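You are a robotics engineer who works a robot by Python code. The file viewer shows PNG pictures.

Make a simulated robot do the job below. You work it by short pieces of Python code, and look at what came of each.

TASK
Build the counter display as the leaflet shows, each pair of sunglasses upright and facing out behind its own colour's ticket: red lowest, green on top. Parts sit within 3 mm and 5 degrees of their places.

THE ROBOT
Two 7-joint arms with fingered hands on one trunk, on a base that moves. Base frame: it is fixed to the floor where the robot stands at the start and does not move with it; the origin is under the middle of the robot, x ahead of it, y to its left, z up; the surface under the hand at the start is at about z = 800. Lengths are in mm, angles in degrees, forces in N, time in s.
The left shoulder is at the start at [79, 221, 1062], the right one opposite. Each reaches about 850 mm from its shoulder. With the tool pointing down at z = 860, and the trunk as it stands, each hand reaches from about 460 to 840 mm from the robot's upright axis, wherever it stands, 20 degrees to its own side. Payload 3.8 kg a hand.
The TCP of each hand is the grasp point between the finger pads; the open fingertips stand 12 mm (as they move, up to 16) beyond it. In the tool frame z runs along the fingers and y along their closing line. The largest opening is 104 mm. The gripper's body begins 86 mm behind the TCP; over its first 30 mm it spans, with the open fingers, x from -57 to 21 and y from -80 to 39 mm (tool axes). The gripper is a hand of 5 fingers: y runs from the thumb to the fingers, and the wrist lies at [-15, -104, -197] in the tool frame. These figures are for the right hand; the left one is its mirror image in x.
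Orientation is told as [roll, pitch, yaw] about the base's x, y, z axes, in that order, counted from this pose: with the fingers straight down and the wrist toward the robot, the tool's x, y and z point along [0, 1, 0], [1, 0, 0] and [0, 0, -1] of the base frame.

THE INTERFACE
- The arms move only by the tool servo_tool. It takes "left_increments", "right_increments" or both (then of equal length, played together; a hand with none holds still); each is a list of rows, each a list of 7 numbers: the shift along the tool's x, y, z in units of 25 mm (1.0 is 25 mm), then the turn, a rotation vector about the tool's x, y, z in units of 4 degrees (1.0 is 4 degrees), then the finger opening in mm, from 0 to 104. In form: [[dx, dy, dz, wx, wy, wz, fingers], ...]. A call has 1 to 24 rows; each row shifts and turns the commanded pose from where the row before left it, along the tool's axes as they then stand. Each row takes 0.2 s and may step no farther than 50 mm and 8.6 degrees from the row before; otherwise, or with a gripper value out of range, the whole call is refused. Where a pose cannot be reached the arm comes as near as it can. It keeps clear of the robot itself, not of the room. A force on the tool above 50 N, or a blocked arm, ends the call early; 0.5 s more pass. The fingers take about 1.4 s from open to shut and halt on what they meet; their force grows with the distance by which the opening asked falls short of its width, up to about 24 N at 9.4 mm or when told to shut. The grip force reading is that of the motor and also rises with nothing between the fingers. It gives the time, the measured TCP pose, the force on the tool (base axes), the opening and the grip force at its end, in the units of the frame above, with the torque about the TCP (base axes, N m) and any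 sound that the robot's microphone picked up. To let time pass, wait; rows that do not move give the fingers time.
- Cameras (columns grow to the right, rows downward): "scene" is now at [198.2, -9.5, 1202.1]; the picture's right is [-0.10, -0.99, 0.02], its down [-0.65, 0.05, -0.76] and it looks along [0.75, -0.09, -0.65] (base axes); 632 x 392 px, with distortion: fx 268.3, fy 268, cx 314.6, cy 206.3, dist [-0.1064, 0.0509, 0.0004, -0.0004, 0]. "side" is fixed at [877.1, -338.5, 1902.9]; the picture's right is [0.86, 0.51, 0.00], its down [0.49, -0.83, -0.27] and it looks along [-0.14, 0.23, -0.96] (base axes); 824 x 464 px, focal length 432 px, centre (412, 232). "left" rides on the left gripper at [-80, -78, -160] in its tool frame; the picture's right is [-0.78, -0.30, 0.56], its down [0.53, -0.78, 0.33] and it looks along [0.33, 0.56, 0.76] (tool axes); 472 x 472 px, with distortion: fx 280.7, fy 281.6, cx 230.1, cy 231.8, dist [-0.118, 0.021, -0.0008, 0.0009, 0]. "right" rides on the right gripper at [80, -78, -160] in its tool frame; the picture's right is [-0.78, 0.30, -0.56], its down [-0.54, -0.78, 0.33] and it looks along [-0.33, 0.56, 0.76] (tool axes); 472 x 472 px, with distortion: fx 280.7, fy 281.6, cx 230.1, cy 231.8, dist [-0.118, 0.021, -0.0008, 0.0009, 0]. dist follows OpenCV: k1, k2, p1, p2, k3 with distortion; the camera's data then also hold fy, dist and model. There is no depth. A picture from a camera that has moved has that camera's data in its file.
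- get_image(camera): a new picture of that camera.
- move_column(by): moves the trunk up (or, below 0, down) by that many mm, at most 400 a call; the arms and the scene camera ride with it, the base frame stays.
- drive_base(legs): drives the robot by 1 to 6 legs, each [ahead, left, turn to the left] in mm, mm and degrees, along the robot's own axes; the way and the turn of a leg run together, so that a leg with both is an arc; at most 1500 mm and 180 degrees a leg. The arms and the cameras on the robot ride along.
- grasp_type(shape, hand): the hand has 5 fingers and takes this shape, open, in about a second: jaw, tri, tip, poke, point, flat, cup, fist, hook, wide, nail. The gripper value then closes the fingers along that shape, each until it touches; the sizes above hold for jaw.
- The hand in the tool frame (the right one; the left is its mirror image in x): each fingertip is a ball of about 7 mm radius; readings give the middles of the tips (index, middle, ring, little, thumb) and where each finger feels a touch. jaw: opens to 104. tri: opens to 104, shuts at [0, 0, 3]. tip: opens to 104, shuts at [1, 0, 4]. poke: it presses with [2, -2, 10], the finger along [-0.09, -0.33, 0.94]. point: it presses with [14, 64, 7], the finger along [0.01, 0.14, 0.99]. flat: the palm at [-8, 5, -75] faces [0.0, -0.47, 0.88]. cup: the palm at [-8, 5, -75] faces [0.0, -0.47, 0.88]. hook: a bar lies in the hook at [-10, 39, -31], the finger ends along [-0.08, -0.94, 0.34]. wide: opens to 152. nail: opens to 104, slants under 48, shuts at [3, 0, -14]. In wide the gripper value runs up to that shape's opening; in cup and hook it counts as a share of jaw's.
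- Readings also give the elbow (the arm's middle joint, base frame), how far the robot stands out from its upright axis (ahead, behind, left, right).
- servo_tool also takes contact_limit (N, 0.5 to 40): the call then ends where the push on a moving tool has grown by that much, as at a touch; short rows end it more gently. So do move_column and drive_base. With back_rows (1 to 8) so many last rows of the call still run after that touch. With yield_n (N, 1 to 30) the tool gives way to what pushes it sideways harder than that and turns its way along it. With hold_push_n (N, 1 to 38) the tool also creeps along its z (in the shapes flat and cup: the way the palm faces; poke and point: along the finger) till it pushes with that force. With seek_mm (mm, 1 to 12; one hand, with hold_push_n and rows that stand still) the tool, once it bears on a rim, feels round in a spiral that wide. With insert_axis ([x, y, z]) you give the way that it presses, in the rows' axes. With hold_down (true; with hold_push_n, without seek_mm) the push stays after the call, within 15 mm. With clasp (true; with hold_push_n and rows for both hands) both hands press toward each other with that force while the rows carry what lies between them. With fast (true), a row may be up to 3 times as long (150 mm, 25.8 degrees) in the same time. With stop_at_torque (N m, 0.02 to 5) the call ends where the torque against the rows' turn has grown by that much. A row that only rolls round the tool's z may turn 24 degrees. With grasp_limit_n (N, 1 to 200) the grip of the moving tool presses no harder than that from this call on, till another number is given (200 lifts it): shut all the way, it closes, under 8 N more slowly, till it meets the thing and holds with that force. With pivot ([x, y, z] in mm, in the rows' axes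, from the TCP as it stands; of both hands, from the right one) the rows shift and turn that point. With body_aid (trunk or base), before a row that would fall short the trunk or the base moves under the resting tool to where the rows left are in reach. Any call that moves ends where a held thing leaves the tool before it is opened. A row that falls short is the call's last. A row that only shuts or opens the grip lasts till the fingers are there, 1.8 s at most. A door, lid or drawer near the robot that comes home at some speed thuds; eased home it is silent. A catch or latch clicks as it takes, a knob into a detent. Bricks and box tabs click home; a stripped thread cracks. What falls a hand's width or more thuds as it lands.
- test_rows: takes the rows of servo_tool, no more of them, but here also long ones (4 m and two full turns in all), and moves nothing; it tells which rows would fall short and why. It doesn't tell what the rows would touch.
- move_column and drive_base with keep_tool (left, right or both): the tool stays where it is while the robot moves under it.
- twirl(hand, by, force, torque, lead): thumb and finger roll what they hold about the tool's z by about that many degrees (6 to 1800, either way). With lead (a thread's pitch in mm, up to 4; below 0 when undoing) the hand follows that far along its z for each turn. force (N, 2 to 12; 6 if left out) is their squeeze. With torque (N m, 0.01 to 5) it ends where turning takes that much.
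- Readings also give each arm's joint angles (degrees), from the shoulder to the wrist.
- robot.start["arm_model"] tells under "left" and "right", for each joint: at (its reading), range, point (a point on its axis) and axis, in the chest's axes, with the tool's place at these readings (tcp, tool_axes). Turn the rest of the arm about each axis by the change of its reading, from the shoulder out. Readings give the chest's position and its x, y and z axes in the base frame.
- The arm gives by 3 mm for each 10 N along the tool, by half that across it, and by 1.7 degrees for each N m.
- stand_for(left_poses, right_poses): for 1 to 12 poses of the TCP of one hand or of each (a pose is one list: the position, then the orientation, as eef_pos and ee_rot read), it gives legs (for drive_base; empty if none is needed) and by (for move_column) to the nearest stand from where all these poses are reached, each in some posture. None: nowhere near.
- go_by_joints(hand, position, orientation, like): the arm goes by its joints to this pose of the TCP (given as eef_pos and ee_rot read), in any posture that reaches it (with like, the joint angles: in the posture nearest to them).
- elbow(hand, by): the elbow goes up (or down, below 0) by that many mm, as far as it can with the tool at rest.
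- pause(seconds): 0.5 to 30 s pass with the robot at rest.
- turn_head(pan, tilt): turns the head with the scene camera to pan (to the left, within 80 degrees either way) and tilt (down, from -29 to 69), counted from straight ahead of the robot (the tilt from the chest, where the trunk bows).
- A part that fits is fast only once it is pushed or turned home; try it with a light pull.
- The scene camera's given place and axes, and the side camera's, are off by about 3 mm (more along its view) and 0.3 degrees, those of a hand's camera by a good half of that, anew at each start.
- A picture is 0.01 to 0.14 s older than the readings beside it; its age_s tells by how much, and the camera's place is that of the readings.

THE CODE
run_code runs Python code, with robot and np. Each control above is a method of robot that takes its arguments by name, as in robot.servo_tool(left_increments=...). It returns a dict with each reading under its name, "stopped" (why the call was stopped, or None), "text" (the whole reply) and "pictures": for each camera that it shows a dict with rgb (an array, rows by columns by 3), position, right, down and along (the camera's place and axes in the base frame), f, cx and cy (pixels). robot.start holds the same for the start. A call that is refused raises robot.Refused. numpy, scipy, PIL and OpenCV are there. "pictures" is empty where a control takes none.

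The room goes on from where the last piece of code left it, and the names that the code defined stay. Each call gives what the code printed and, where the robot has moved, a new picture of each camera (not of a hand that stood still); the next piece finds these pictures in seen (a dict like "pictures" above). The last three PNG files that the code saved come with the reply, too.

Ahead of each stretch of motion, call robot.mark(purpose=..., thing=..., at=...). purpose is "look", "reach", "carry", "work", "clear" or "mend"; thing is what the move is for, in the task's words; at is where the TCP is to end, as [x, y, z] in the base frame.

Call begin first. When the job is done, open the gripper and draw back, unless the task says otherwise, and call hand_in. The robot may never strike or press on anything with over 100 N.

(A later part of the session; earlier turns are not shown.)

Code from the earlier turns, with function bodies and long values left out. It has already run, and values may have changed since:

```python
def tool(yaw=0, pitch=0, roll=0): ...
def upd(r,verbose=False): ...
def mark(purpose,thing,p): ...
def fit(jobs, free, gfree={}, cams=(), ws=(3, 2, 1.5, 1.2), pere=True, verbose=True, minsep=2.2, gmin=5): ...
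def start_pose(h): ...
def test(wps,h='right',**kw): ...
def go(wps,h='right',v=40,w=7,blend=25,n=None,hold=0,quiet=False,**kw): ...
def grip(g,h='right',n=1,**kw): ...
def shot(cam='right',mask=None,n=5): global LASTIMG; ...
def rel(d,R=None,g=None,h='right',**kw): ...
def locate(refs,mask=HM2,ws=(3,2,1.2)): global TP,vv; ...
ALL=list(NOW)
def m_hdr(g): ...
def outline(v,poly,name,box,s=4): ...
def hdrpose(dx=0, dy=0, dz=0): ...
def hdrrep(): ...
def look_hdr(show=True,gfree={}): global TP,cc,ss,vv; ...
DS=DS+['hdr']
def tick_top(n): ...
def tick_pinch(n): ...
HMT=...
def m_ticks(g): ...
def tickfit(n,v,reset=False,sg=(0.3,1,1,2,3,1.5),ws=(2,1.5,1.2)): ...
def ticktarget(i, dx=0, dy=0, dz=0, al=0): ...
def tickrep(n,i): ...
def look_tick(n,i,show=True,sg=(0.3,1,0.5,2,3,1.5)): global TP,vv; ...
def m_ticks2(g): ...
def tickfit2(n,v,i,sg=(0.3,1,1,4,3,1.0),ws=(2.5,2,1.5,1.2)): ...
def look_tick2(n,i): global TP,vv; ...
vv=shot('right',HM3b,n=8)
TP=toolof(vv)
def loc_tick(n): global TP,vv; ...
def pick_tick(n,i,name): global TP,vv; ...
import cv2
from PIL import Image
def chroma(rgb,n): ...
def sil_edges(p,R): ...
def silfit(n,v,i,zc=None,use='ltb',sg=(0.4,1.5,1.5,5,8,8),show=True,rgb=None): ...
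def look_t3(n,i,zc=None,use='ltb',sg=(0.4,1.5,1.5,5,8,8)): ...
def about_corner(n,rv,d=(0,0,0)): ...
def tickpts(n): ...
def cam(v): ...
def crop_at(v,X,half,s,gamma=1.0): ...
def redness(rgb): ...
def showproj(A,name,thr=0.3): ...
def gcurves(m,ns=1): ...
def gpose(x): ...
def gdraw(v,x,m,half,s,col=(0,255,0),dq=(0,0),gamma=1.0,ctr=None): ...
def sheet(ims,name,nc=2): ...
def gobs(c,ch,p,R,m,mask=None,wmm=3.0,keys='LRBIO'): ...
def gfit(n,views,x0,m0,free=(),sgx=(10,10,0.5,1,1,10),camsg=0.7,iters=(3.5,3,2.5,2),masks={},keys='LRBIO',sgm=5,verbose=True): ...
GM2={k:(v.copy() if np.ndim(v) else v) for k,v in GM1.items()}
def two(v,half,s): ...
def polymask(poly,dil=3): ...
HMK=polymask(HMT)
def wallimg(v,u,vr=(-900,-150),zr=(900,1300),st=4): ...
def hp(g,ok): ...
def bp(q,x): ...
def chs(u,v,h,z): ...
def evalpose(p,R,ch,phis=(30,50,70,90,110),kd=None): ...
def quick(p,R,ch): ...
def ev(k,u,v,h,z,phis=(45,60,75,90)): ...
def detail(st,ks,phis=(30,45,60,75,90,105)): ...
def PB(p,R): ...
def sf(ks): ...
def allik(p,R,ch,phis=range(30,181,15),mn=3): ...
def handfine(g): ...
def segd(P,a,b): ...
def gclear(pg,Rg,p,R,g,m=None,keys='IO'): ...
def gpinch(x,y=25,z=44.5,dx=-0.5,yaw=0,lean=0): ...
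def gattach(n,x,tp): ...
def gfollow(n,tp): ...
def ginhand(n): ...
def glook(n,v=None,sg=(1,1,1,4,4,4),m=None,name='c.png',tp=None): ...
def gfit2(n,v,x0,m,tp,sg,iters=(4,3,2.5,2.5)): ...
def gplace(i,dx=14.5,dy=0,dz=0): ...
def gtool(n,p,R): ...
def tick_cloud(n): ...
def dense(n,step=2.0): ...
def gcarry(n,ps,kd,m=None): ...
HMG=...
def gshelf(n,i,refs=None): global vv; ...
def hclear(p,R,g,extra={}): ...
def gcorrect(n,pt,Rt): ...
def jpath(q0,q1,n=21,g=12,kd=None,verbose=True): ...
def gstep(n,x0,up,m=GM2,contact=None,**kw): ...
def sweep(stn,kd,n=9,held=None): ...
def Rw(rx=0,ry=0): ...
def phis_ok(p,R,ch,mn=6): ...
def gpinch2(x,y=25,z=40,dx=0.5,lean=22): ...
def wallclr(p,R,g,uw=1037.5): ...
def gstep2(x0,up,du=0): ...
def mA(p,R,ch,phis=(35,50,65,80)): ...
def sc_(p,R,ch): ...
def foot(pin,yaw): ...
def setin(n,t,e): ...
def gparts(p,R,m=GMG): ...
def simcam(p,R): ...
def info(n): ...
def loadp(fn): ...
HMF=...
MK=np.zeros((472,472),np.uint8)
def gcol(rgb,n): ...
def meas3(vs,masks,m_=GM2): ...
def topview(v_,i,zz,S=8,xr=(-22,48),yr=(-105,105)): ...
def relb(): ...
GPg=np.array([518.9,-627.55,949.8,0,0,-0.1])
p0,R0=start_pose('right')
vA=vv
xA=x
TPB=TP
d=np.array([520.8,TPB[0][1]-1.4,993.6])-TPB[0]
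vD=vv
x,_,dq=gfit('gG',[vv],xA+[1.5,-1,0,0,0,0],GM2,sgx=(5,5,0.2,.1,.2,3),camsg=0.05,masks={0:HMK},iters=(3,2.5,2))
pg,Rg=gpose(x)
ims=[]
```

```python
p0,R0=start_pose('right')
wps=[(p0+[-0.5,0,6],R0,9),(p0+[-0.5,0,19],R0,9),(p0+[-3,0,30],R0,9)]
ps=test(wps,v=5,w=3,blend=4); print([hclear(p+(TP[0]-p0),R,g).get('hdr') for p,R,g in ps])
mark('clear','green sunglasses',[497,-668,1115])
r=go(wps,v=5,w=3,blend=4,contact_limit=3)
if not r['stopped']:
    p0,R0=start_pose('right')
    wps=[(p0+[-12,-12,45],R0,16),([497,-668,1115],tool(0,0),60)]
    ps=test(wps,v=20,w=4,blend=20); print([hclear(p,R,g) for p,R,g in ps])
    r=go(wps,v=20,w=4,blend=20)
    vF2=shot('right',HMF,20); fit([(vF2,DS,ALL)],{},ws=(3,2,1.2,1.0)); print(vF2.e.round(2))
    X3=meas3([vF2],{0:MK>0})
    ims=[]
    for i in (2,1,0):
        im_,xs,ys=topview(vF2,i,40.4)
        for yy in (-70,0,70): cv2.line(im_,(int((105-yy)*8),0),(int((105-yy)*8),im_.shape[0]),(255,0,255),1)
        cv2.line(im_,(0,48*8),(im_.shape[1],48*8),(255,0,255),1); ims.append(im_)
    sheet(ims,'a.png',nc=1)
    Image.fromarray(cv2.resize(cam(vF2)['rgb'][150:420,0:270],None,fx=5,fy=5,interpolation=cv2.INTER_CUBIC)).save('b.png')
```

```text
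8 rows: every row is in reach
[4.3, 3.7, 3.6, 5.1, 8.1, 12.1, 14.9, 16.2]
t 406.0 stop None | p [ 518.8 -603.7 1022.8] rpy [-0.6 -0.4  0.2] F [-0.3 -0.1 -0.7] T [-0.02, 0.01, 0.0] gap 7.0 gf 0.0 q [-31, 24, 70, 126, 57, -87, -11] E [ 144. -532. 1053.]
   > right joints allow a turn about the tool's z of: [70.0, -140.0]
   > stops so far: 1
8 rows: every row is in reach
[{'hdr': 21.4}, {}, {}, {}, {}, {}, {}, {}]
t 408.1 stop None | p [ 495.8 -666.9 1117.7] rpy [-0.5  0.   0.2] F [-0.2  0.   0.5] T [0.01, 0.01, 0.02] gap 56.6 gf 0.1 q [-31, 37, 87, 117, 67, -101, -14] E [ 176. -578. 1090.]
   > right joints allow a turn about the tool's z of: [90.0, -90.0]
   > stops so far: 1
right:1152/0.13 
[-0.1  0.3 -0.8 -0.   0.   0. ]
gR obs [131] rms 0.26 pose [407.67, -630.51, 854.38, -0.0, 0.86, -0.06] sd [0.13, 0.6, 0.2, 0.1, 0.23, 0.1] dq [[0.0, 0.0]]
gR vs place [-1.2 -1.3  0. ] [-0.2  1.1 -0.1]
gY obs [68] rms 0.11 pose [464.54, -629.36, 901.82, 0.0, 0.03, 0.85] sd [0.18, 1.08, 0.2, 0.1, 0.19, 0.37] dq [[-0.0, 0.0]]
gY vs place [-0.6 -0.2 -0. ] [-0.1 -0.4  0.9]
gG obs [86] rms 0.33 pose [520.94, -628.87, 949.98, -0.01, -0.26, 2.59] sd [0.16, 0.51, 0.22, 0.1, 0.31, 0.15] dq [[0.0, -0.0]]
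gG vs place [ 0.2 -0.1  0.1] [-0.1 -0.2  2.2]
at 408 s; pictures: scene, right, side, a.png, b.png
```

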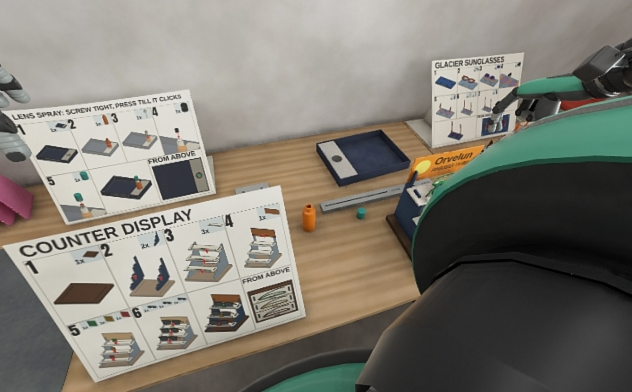

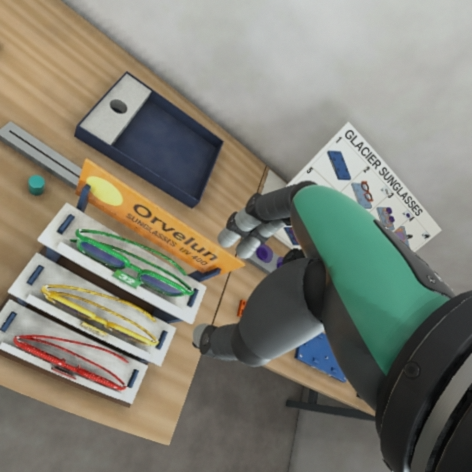

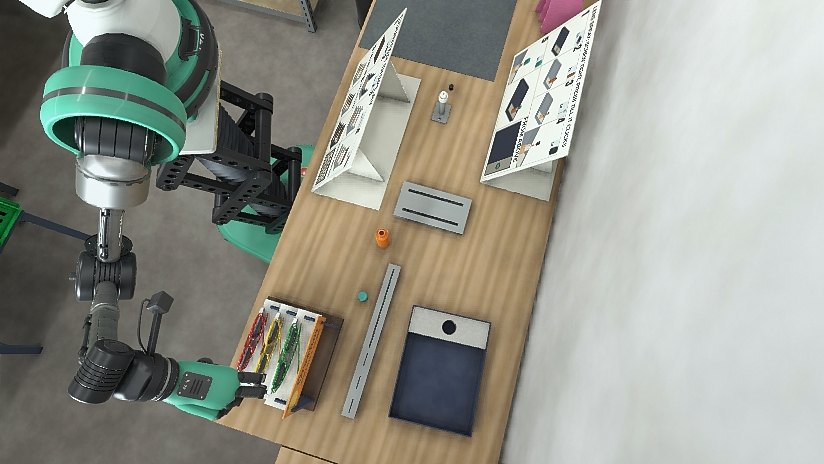

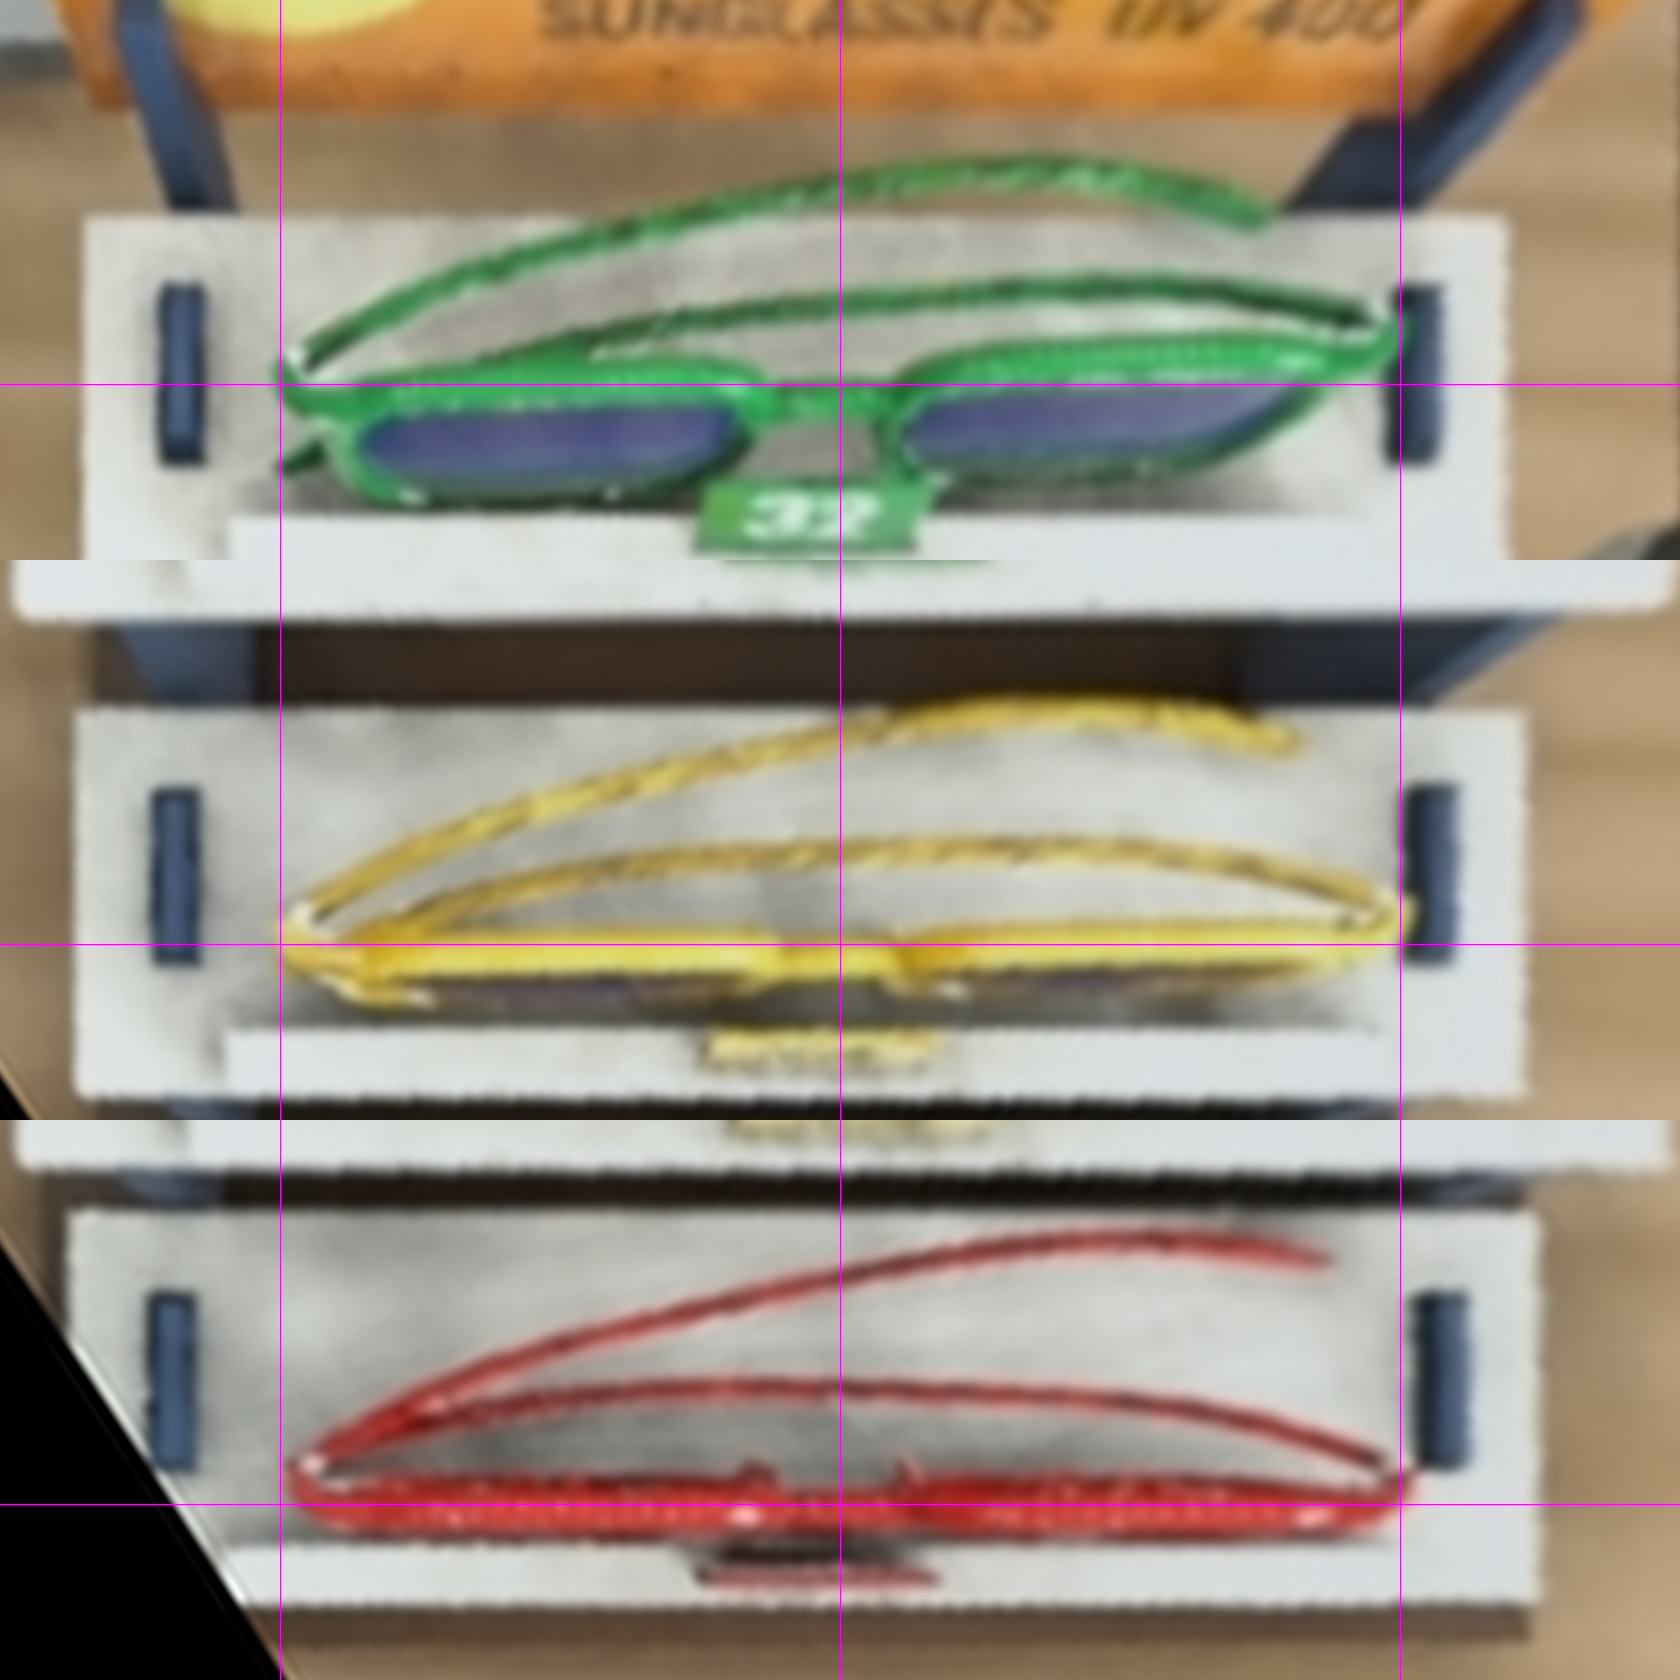

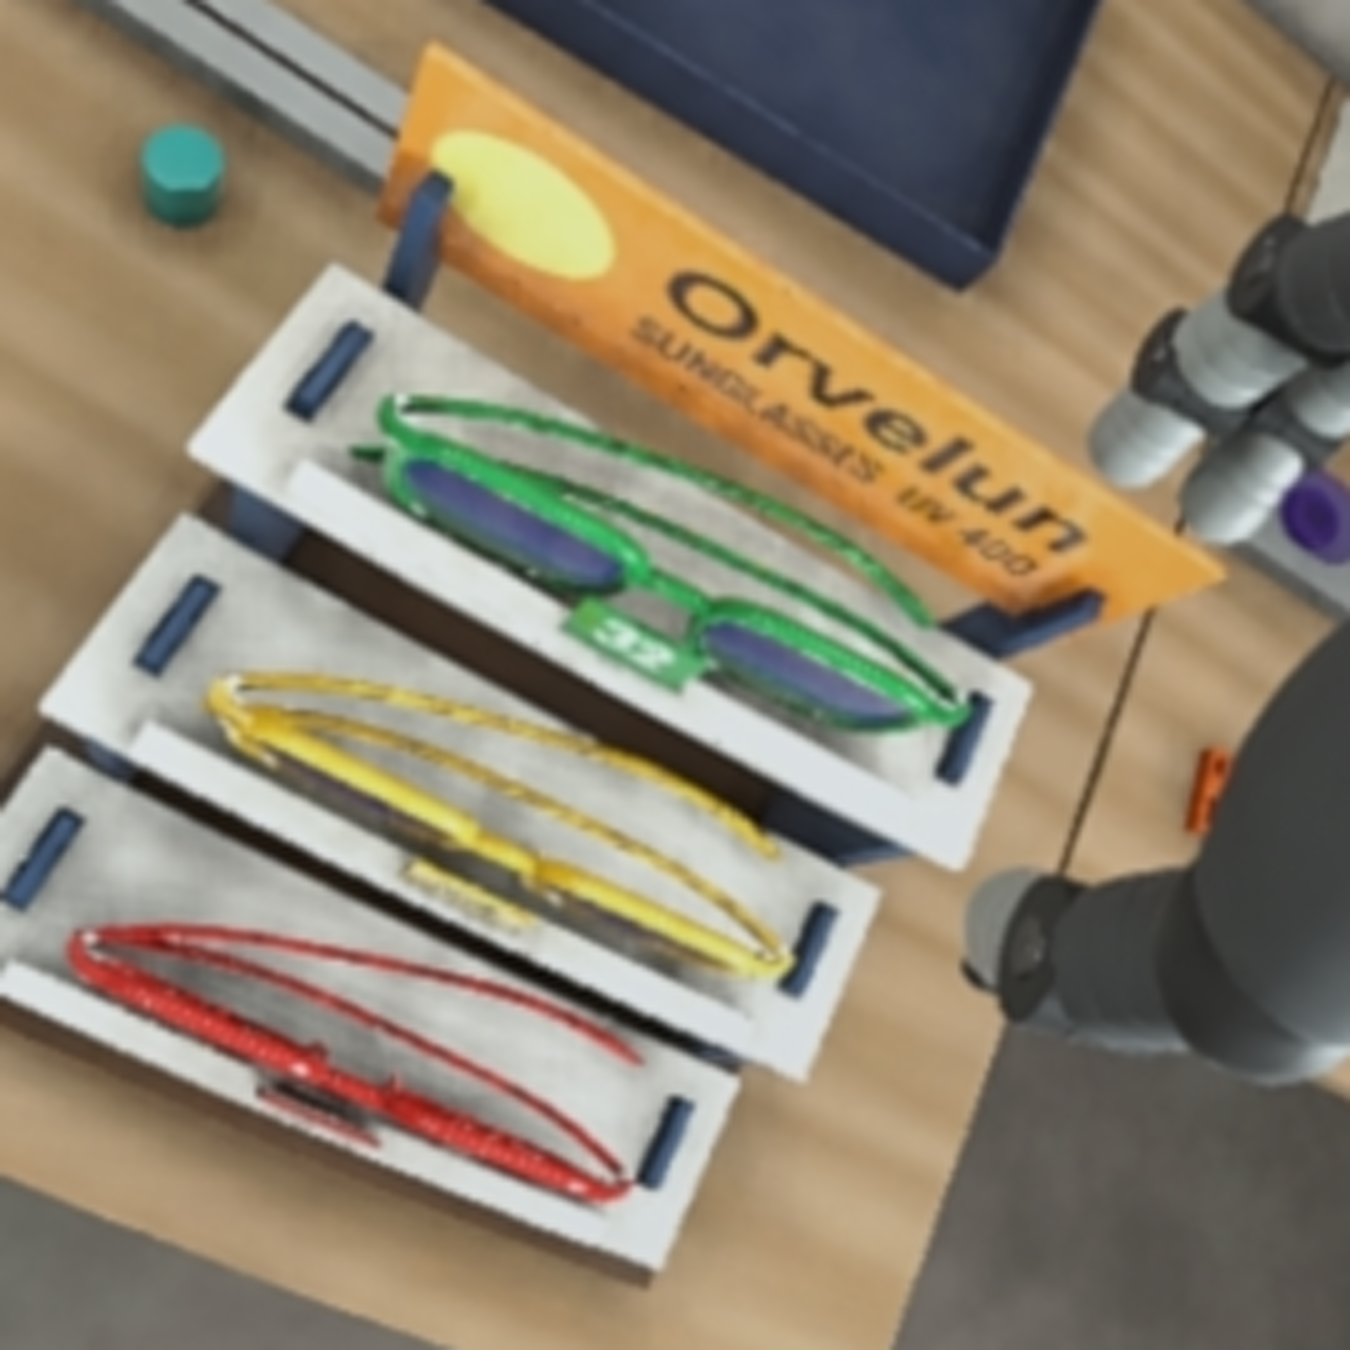

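```python
r=upd(robot.pause(seconds=6))
vF3=shot('right',HMF,20); fit([(vF3,DS,ALL)],{},ws=(2,1.2,1.0))
X4=meas3([vF3],{0:MK>0})
a_=cam(vF2)['rgb'].astype(float); b_=cam(vF3)['rgb'].astype(float); print('max diff',np.abs(cv2.GaussianBlur(a_-b_,(0,0),1))[150:420,0:250].max())
s_now=cam(shot('side',None,6))['rgb']; s_0=np.array(Image.open('pics/000_side.png').convert('RGB'))
sheet([cv2.resize(i_[0:464,200:620],None,fx=2.2,fy=2.2,interpolation=cv2.INTER_CUBIC) for i_ in (s_0,s_now)],'a.png',nc=2)
print(r['text'][:1500])
```

```text
right:1168/0.12 
gR obs [132] rms 0.26 pose [407.67, -630.74, 854.37, -0.0, 0.81, -0.07] sd [0.13, 0.59, 0.2, 0.1, 0.23, 0.1] dq [[0.0, 0.0]]
gR vs place [-1.2 -1.5  0. ] [-0.2  1.  -0.1]
gY obs [68] rms 0.13 pose [464.46, -629.4, 901.82, 0.0, 0.02, 0.85] sd [0.18, 1.1, 0.2, 0.1, 0.19, 0.38] dq [[-0.0, 0.0]]
gY vs place [-0.7 -0.3 -0. ] [-0.1 -0.4  0.9]
gG obs [87] rms 0.31 pose [520.95, -629.11, 949.99, -0.01, -0.3, 2.58] sd [0.16, 0.51, 0.23, 0.1, 0.33, 0.16] dq [[0.0, -0.0]]
gG vs place [ 0.2 -0.3  0.1] [-0.1 -0.3  2.2]
max diff 90.4324319736559
time_s: 414.1
left_eef_pos: [480.5, 155.8, 1261.0]
left_ee_rot: [0.0, 0.1, 34.3]
left_ft_force: [0.2, 0.4, 0.3]
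left_mean force: [-0.08, 0.04, -0.03]
left_wrist_torque: [0.02, -0.01, -0.01]
left_finger_gap: 103.5
left_grasp_force: 0.0
left_shape: jaw
left_fingertips: [[-5.5, 57.3, 2.9], [10.4, 58.6, 4.3], [28.0, 59.3, 0.6], [43.1, 57.8, -19.5], [0.2, -59.1, 1.7]]
left_joint angles: [89.3, 26.0, -54.2, 112.7, 60.8, -115.3, 68.7]
left_elbow: [208.7, 320.2, 1276.4]
right_eef_pos: [640.8, -529.2, 1117.3]
right_ee_rot: [0.0, -0.2, 14.0]
right_ft_force: [0.4, -0.4, -0.3]
right_mean force: [0.0, 0.03, -0.04]
right_wrist_torque: [0.02, 0.0, -0.03]
right_finger_gap: 59.8
right_grasp_force: 0.0
right_shape: tri
right_fingertips: [[8.9, 35.9, 4.8], [-9.5, 37.0, 4.7], [-25.3, -7.0, -55.1], [-35.5, -8.7, -61.5], [0.6, -38.0, 3.7]]
right_joint angles: [-30.8, 36.7, 86.8, 116.4, 67.6, -100.5, -14.2]
right_elbow: [309.9, -517.8, 1087.1]
trunk travel left (down, up): [-345.0, 112.0]
robot x, y, heading: [148.2, -115.8, 34.6]
stands out: [505.0, 336.0, 396.0, 683.0]
chest position: [134.2, -129.2, 1273.1]
chest axes: [[0.8252, 0.5637, -0.0349], [-0.564, 0.8257, 0.0001], [0.0289, 0.0196, 0.9994]]
head pan, tilt: [-37.9, 48.0]
stops so far: 1
at 414 s; pictures: scene, side, a.png
```

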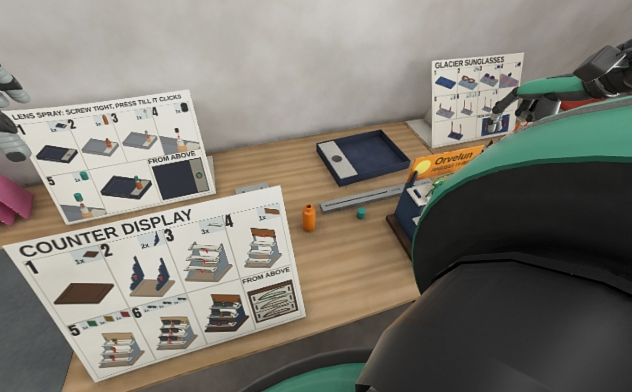

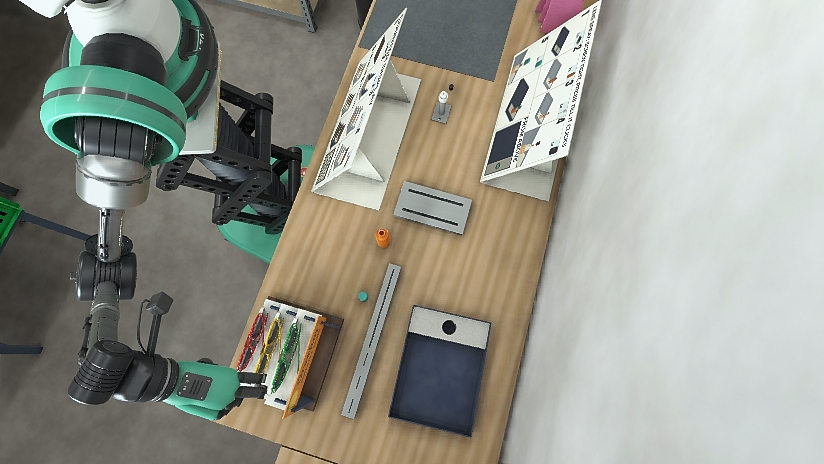

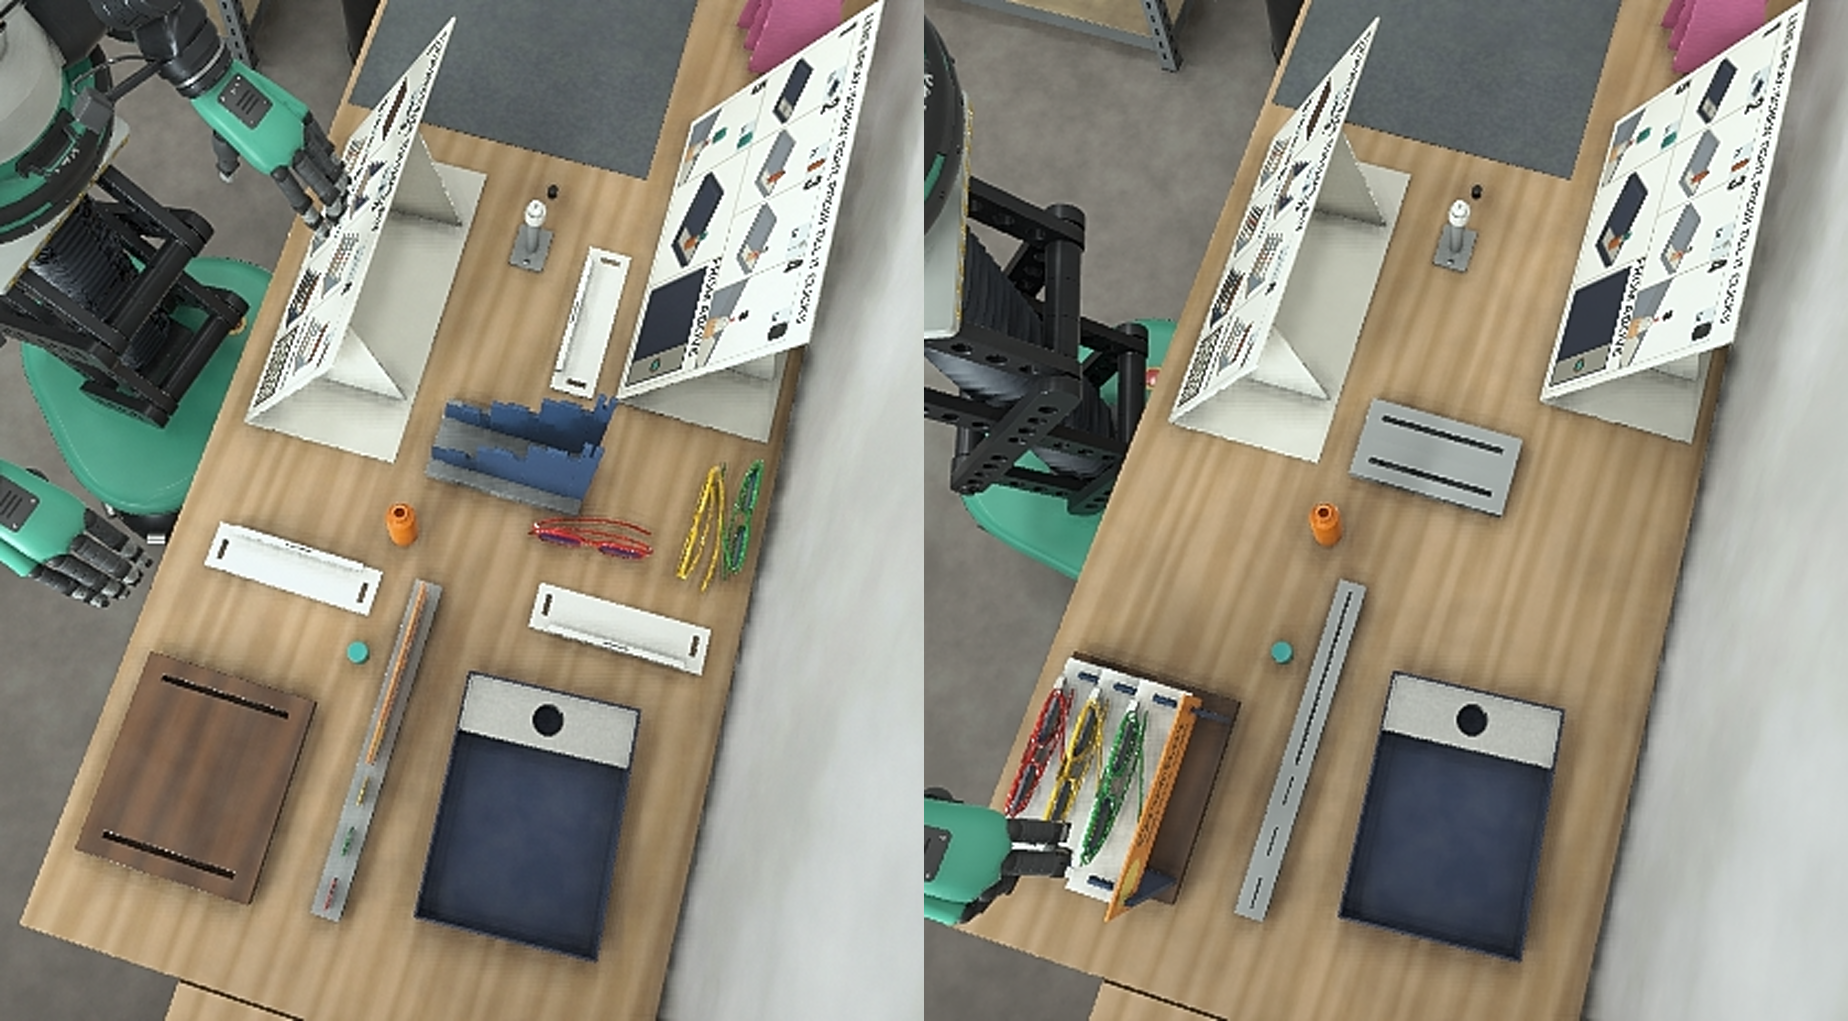

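Request:
hand_in()

```text
Handed in.
```

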